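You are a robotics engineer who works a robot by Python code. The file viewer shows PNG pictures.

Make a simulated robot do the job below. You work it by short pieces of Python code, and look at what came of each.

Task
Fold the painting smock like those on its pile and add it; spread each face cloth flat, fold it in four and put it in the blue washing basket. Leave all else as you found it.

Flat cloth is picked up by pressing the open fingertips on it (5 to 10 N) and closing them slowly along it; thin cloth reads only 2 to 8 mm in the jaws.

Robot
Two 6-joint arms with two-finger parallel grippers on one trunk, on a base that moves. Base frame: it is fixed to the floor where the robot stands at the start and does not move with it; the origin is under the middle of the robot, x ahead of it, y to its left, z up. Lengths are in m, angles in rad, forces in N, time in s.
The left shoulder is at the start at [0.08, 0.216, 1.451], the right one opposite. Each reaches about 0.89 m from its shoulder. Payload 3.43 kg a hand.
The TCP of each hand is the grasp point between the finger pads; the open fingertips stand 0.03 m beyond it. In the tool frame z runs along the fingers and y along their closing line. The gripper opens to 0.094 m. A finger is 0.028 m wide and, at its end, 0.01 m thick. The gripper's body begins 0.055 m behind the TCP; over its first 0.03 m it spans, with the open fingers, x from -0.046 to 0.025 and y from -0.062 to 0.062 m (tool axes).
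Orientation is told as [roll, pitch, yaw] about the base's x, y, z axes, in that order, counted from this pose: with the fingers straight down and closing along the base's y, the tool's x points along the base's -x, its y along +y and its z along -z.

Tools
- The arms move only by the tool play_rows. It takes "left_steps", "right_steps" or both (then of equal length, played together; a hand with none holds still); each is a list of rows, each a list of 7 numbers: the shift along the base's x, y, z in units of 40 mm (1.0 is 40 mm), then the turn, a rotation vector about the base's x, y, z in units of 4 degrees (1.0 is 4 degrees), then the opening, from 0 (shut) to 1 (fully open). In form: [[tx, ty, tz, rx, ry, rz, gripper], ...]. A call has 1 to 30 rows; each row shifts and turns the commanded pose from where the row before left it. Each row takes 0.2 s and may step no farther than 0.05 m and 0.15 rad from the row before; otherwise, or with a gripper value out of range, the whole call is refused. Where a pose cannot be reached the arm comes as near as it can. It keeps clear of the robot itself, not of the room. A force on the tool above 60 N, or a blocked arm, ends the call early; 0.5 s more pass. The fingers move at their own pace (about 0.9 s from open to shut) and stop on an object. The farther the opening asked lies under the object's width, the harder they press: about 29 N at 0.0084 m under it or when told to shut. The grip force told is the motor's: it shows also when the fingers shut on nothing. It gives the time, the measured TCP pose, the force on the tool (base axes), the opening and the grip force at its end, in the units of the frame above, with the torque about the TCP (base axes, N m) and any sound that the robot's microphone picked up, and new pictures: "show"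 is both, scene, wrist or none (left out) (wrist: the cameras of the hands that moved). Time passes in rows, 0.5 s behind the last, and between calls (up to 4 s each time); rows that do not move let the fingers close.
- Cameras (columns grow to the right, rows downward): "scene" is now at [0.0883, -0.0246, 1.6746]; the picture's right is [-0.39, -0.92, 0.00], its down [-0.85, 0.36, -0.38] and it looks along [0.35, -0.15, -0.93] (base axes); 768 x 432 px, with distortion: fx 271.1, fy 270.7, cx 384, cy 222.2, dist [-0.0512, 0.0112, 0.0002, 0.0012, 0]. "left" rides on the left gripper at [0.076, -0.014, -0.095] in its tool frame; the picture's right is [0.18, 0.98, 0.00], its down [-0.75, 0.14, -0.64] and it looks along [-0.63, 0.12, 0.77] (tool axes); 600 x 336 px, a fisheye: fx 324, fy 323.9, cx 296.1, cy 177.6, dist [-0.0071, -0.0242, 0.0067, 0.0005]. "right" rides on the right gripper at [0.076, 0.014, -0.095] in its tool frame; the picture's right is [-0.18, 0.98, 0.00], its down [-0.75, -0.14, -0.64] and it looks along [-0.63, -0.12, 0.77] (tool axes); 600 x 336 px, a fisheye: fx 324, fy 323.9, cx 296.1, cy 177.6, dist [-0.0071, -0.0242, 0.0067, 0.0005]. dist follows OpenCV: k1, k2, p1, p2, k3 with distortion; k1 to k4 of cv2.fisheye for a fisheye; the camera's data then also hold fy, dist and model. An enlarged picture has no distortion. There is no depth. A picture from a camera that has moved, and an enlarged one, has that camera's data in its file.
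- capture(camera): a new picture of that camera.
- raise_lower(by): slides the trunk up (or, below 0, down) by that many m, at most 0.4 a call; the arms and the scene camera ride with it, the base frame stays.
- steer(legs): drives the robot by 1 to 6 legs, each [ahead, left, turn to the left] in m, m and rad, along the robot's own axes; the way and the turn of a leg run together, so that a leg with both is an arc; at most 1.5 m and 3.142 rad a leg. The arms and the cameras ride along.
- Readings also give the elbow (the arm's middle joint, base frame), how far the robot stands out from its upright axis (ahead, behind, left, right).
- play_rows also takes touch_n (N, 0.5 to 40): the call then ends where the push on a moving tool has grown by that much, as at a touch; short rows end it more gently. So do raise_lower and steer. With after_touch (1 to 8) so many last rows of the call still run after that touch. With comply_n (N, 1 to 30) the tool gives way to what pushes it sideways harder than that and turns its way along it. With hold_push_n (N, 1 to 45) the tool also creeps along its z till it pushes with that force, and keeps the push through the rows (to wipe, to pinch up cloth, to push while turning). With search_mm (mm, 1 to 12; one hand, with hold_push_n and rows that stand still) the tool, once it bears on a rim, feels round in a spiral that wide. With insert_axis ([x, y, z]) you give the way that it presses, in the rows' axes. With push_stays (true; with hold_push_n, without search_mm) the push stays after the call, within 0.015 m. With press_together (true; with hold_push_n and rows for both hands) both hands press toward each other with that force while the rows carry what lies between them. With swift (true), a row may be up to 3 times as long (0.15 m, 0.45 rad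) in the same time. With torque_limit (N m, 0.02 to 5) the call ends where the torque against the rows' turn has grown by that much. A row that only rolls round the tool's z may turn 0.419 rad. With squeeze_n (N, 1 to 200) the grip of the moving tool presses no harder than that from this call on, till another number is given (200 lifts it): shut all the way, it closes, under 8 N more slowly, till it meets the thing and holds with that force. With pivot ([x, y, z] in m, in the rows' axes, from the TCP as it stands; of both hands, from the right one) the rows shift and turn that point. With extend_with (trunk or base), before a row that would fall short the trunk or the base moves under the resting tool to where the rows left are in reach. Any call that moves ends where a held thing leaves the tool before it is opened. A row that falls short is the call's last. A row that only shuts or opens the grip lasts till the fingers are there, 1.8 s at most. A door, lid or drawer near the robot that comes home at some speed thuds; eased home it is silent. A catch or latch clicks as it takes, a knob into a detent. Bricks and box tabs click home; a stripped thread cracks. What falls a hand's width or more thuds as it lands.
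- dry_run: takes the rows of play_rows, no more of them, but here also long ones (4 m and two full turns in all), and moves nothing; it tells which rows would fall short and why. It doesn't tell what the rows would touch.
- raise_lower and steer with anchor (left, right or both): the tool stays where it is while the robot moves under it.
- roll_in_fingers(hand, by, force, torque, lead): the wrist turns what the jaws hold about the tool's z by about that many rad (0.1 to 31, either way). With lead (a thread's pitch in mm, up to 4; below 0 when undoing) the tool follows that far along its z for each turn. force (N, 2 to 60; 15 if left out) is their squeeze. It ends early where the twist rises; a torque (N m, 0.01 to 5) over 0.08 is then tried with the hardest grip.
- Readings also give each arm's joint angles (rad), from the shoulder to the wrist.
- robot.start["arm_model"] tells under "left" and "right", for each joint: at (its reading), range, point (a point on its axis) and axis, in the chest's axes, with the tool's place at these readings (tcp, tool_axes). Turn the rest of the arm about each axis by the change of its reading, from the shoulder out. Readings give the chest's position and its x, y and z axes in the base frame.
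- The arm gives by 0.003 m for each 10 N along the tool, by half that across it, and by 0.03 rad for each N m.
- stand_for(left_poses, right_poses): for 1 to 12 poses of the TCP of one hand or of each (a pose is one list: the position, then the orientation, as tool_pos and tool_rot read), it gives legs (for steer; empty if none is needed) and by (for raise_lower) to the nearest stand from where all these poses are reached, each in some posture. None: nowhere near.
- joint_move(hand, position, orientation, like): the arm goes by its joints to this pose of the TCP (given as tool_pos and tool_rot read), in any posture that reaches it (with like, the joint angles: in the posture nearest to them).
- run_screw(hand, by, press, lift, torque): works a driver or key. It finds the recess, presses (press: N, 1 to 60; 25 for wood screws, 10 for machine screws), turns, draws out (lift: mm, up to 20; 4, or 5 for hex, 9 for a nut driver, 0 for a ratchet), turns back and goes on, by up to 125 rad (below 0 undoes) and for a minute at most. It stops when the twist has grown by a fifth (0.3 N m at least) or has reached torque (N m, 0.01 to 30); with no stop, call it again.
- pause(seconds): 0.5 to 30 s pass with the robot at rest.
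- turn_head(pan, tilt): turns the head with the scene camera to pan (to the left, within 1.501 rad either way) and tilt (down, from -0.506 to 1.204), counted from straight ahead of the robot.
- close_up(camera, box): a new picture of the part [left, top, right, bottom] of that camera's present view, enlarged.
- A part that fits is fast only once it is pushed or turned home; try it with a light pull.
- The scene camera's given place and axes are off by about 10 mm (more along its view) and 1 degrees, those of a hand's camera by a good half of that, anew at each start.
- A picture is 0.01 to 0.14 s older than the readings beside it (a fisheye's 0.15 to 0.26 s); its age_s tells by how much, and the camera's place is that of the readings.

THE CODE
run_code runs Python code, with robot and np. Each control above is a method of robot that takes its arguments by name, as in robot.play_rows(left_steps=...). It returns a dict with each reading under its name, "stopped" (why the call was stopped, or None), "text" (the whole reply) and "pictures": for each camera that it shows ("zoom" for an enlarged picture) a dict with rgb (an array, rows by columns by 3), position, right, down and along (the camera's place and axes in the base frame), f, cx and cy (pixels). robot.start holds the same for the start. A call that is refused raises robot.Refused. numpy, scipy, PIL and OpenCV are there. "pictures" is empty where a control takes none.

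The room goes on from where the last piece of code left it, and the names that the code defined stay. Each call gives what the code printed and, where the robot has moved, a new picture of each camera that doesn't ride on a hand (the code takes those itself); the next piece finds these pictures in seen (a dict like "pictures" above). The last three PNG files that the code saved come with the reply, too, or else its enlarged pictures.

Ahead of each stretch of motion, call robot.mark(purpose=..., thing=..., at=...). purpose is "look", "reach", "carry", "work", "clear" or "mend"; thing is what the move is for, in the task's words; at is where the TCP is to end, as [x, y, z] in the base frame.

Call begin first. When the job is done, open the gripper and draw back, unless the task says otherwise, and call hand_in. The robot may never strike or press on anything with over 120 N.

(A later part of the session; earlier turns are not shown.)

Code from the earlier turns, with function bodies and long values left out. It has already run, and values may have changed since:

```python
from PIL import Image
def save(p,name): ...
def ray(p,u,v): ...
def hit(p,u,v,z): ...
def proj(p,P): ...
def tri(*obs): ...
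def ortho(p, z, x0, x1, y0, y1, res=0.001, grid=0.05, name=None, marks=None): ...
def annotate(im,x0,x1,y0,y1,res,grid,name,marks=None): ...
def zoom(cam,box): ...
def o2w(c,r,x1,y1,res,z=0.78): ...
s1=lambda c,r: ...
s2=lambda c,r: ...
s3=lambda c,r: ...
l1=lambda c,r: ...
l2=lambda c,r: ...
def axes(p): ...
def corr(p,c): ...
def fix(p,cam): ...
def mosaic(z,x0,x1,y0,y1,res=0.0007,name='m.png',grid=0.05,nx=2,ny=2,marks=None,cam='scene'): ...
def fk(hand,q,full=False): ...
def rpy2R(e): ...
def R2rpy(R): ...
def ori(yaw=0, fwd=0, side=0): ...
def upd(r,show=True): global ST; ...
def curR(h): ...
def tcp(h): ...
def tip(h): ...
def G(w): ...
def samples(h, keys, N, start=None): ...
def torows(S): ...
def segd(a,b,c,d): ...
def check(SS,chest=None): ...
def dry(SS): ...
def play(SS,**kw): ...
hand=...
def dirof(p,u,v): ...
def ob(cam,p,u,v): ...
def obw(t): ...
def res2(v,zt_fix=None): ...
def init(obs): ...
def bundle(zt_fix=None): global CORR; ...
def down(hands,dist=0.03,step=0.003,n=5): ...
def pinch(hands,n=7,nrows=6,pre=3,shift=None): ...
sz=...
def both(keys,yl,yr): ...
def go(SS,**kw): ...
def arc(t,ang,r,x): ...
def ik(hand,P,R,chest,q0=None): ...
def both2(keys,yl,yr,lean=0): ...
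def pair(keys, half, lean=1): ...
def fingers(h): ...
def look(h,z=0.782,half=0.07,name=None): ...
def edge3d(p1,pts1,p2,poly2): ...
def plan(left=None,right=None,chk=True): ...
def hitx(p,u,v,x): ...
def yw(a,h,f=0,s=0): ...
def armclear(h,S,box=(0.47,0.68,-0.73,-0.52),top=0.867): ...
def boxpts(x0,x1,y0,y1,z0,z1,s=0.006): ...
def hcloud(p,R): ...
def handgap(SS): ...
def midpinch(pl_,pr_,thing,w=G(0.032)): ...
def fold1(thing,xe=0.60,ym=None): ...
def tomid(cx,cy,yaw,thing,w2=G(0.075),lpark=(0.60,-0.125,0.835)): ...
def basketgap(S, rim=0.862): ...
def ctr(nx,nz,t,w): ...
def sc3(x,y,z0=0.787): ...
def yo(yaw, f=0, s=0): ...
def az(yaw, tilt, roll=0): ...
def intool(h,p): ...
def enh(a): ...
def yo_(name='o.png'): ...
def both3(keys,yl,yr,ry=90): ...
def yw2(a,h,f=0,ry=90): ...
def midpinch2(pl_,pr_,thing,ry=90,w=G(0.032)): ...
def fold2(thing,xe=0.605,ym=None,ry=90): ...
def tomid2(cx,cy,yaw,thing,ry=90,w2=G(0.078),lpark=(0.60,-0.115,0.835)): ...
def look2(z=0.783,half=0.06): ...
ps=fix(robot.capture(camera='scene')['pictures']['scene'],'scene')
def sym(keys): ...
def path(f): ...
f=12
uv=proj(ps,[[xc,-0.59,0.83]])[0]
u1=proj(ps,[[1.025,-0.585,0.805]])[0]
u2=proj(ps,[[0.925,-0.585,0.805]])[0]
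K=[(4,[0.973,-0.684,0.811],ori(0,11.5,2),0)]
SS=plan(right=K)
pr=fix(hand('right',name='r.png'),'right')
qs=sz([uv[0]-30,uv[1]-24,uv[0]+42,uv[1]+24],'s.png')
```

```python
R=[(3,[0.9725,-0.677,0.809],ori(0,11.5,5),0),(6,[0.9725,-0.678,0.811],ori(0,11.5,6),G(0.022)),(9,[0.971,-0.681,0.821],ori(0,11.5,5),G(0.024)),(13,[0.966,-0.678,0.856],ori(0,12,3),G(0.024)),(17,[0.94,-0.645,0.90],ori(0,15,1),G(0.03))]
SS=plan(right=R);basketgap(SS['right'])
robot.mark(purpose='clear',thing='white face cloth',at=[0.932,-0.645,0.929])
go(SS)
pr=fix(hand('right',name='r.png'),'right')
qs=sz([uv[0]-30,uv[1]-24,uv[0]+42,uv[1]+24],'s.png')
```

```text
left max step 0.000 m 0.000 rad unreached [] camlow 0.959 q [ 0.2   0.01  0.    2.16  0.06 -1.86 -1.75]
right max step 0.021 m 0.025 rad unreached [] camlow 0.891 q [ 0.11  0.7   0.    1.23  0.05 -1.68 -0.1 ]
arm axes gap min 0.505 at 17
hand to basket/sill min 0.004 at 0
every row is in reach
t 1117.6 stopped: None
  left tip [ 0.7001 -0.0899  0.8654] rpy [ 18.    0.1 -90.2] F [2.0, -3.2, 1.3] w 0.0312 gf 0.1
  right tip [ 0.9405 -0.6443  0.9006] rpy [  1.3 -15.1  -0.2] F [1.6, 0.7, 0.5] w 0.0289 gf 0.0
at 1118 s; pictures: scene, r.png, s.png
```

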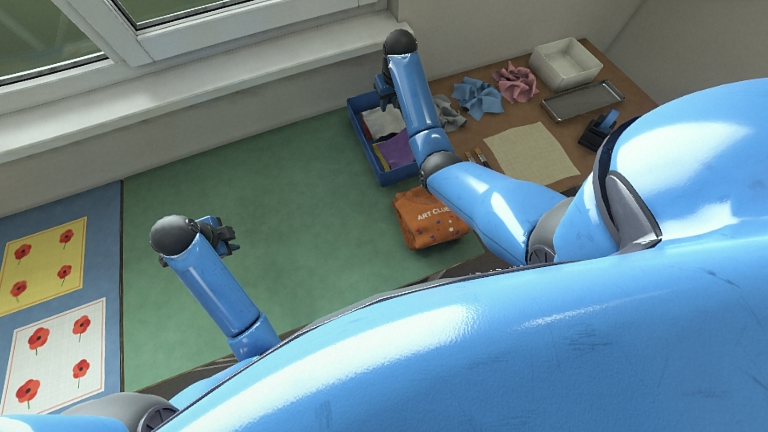

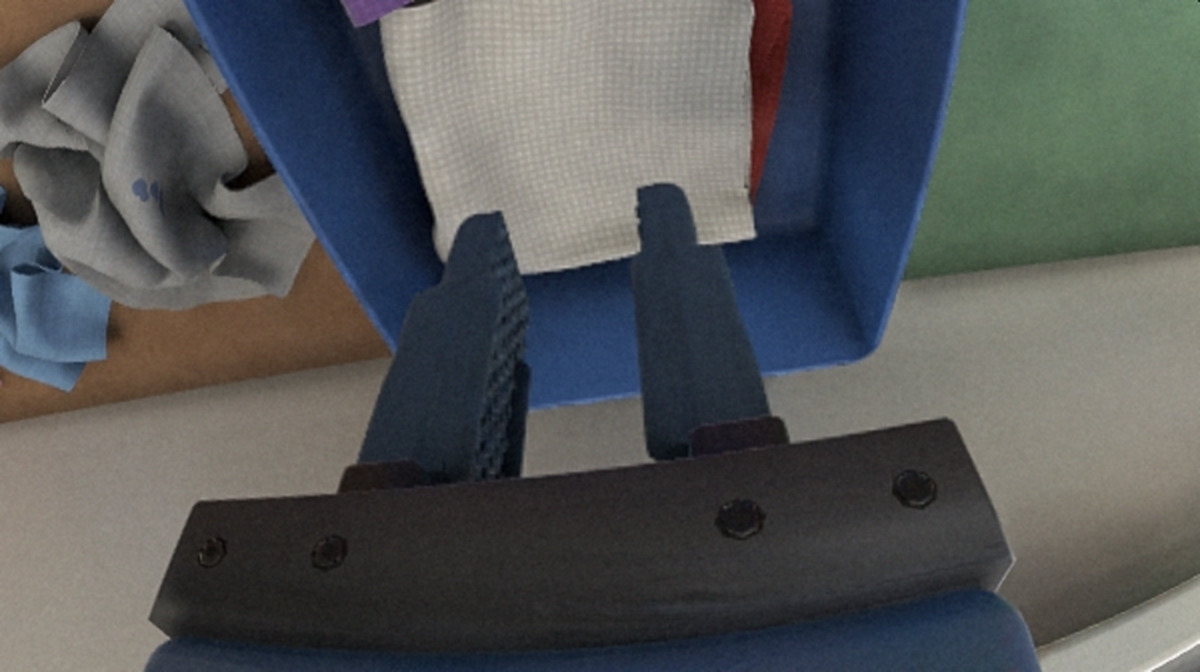

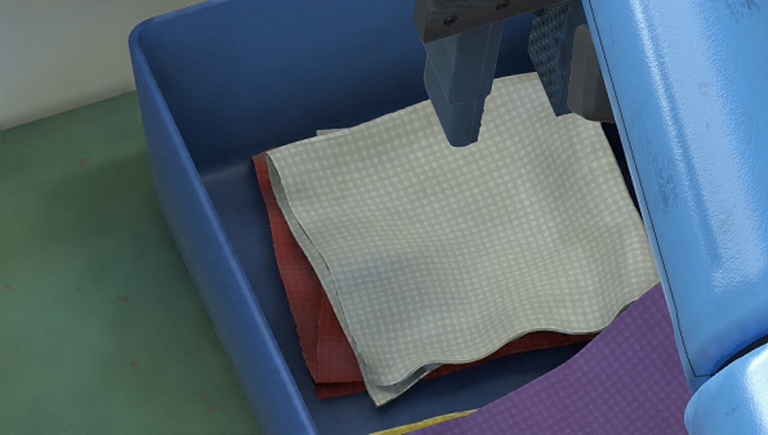

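```python
R=[(4,[0.87,-0.625,0.93],ori(0,19,0),G(0.06)),(8,[0.80,-0.60,0.945],ori(0,24,0),1.0)]
SS=plan(right=R);basketgap(SS['right']);armclear('right',SS['right'])
robot.mark(purpose='clear',thing='white face cloth',at=[0.70,-0.40,0.98])
go(SS)
pr=fix(hand('right',name='r.png'),'right')
qr=sz([190,0,410,200],'r2.png','right')
```

```text
left max step 0.000 m 0.000 rad unreached [] camlow 0.959 q [ 0.2   0.01  0.    2.16  0.06 -1.86 -1.75]
right max step 0.026 m 0.029 rad unreached [] camlow 0.976 q [ 0.03  0.29  0.    2.05  0.01 -1.92 -0.03]
arm axes gap min 0.456 at 8
hand to basket/sill min 0.057 at 0
forearm axis to pile 0.100 (8, array([ 0.451, -0.591,  0.965]), array([ 0.704, -0.6  ,  1.16 ]))
every row is in reach
t 1119.6 stopped: None
  left tip [ 0.7    -0.0899  0.8654] rpy [ 18.    0.1 -90.2] F [2.1, -3.2, 1.3] w 0.0312 gf 0.1
  right tip [ 0.7996 -0.6003  0.9448] rpy [  0.  -23.9   0. ] F [0.1, 0.8, 1.1] w 0.0939 gf 0.1
at 1120 s; pictures: scene, r.png, r2.png
```

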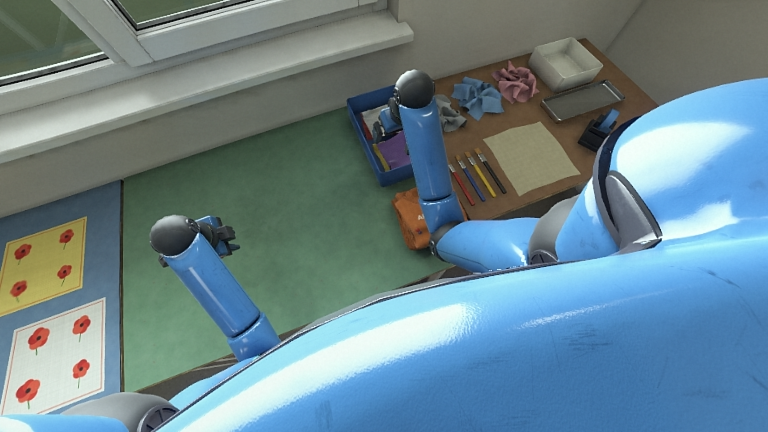

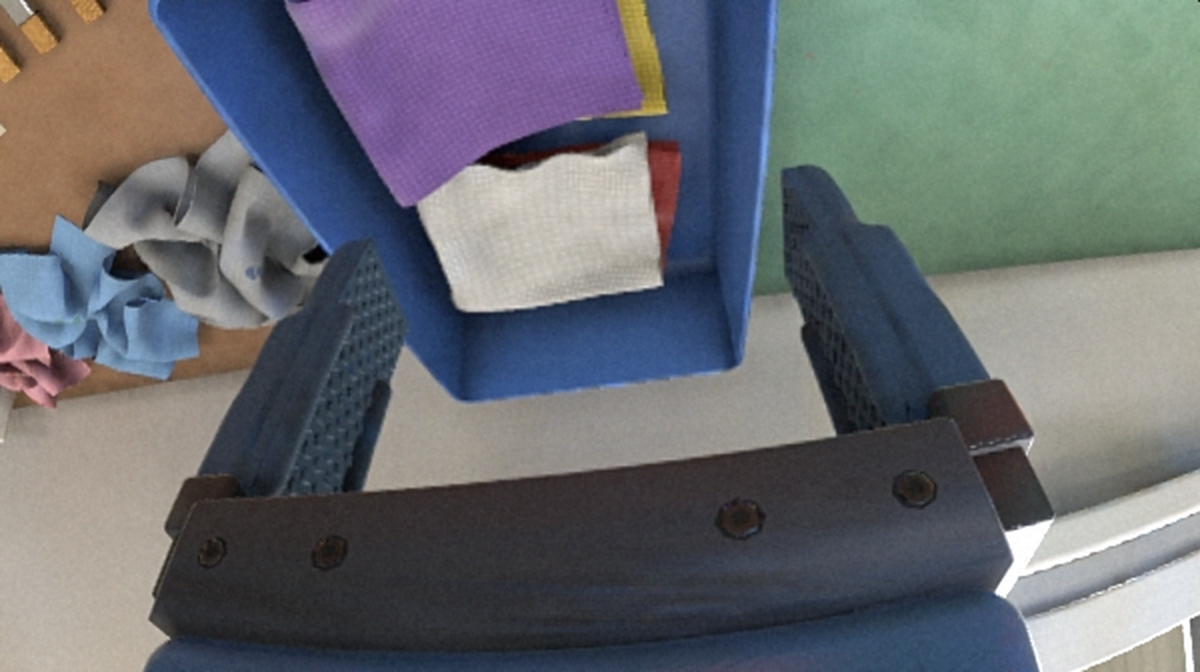

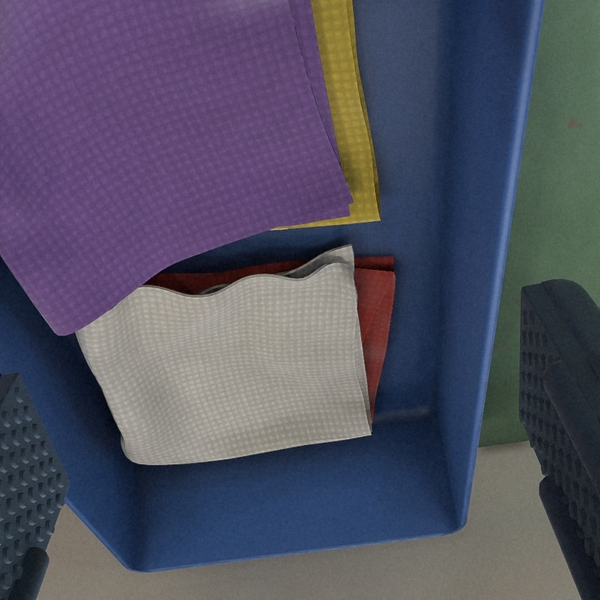

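```python
R=[(4,[0.745,-0.53,0.95],ori(0,29,0),1.0),(10,[0.66,-0.37,0.94],ori(0,35,0),1.0)]
L=[(10,[0.65,-0.06,0.92],ori(-90,32),1.0)]
SS=plan(left=L,right=R);basketgap(SS['right']);armclear('right',SS['right']);handgap(SS)
robot.mark(purpose='clear',thing='white face cloth',at=[0.643,-0.37,0.965])
go(SS)
uv=proj(ps,[[0.9,-0.63,0.80]])[0]
qs=sz([uv[0]-60,uv[1]-48,uv[0]+60,uv[1]+48],'b.png')
uv=proj(ps,[[0.575,-0.63,0.84]])[0]
qp=sz([uv[0]-60,uv[1]-45,uv[0]+60,uv[1]+45],'p.png')
pn=fix(robot.capture(camera='scene')['pictures']['scene'],'scene')
Image.fromarray(pn['rgb']).resize((1536,864),Image.LANCZOS).save('s.png')
```

```text
left max step 0.012 m 0.036 rad unreached [] camlow 0.959 q [ 0.42 -0.18  0.    2.47  0.22 -1.77 -1.89]
right max step 0.041 m 0.029 rad unreached [] camlow 0.974 q [-0.79  0.03  0.    2.3  -0.44 -1.85  0.56]
arm axes gap min 0.295 at 10
hand to basket/sill min 0.079 at 1
forearm axis to pile 0.099 (2, array([ 0.429, -0.583,  0.957]), array([ 0.677, -0.576,  1.159]))
hand gap min 0.188 at 10
every row is in reach
t 1122.0 stopped: None
  left tip [ 0.6497 -0.0604  0.9198] rpy [ 32.2  -0.1 -90.1] F [-2.1, -1.8, 0.5] w 0.0941 gf 0.1
  right tip [ 0.6597 -0.3697  0.9392] rpy [ -0.1 -34.6  -0.2] F [3.1, -0.9, 2.7] w 0.0939 gf 0.0
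at 1122 s; pictures: scene, b.png, p.png, s.png
```

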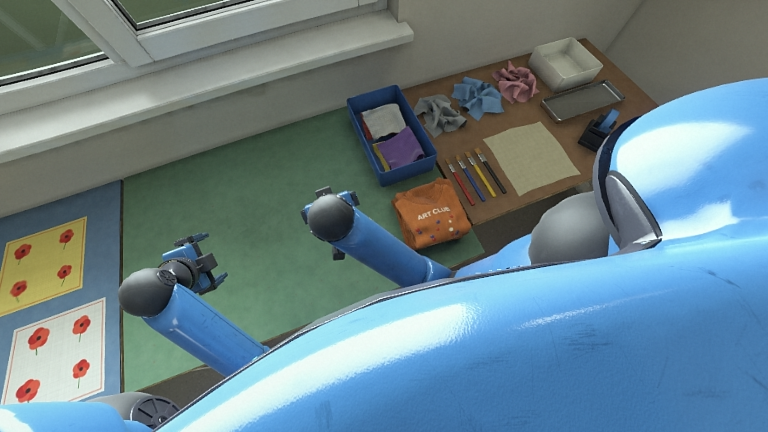

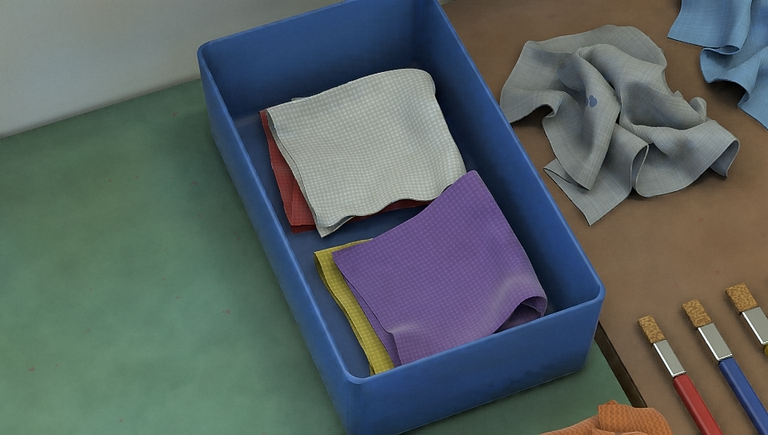

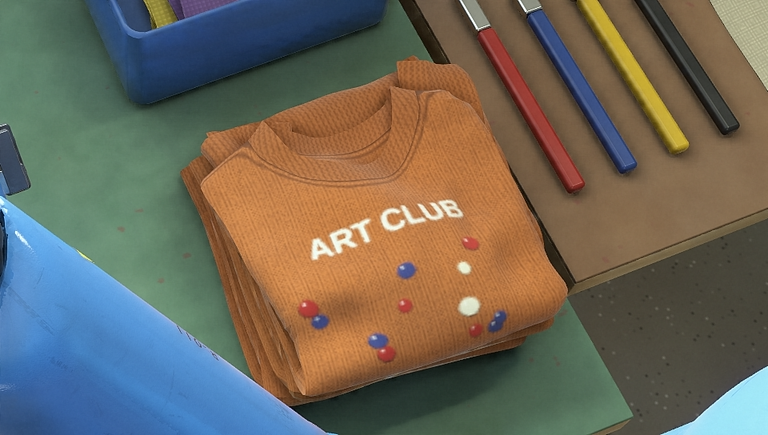

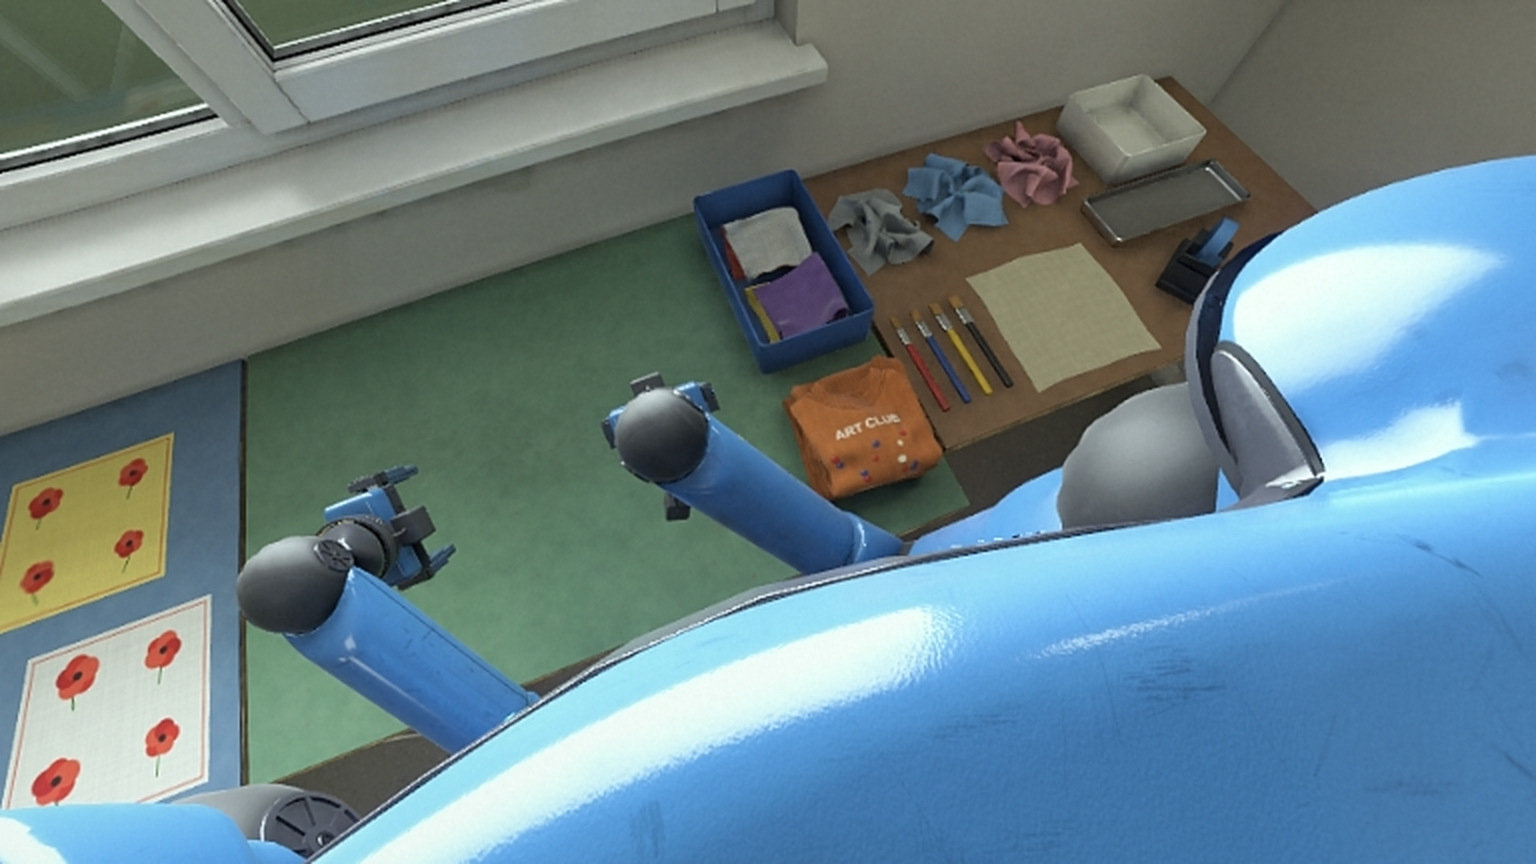

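```python
p0=fix(robot.start['pictures']['scene'],'scene')
A=ortho(p0,0.79,0.40,1.20,-1.55,0.65,0.0016);B=ortho(pn,0.79,0.40,1.20,-1.55,0.65,0.0016)
Image.fromarray(np.vstack([A,B])).save('cmp.png')
```

```text
at 1122 s; pictures: cmp.png
```

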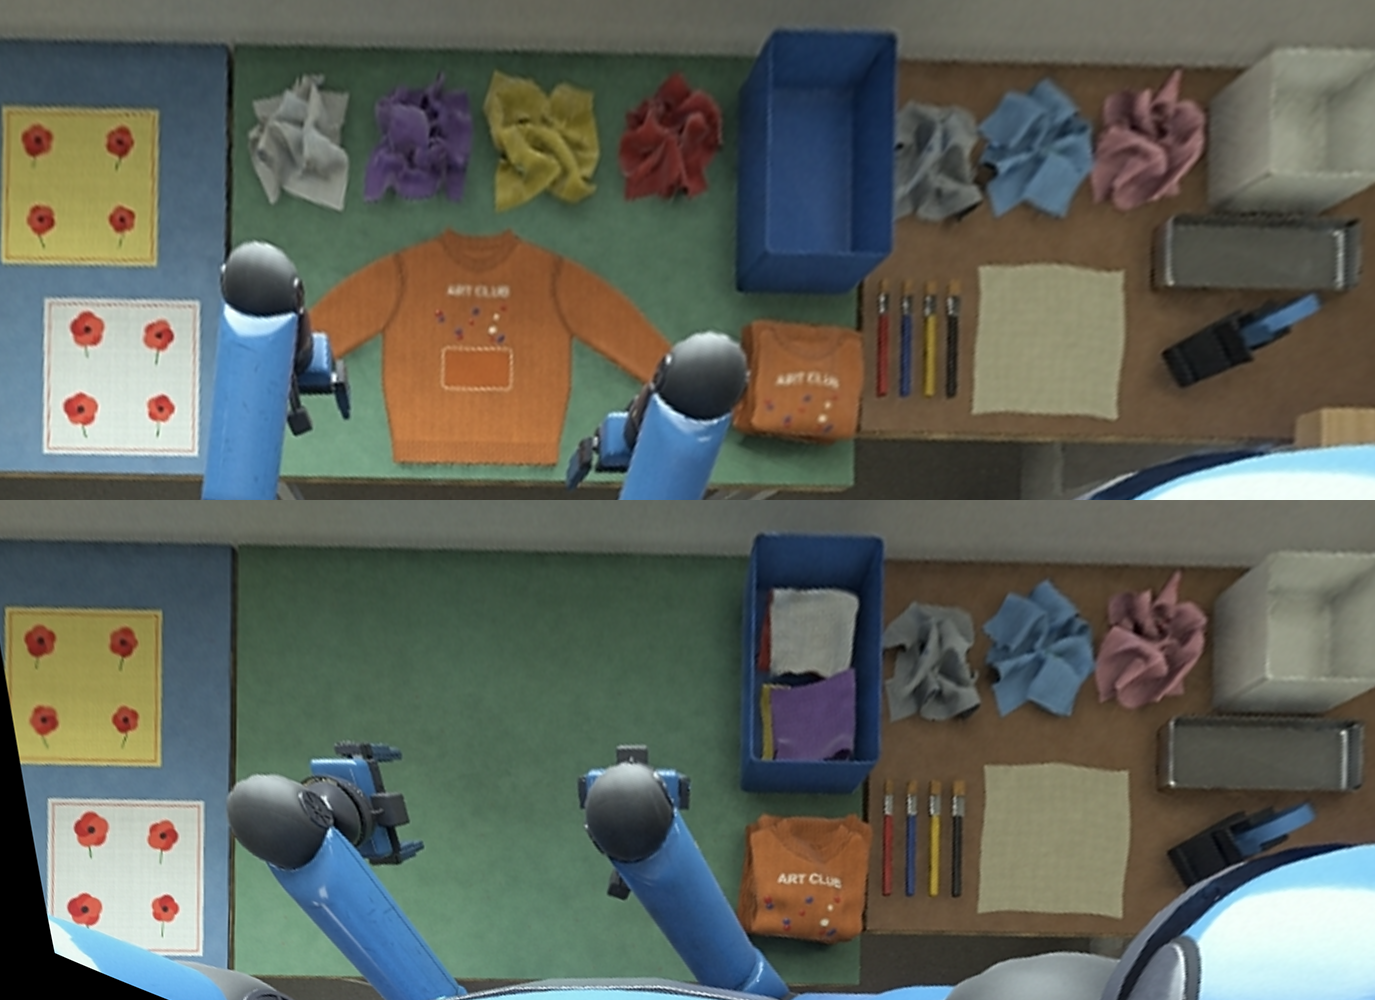

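Request:
hand_in()

```text
Handed in.
```

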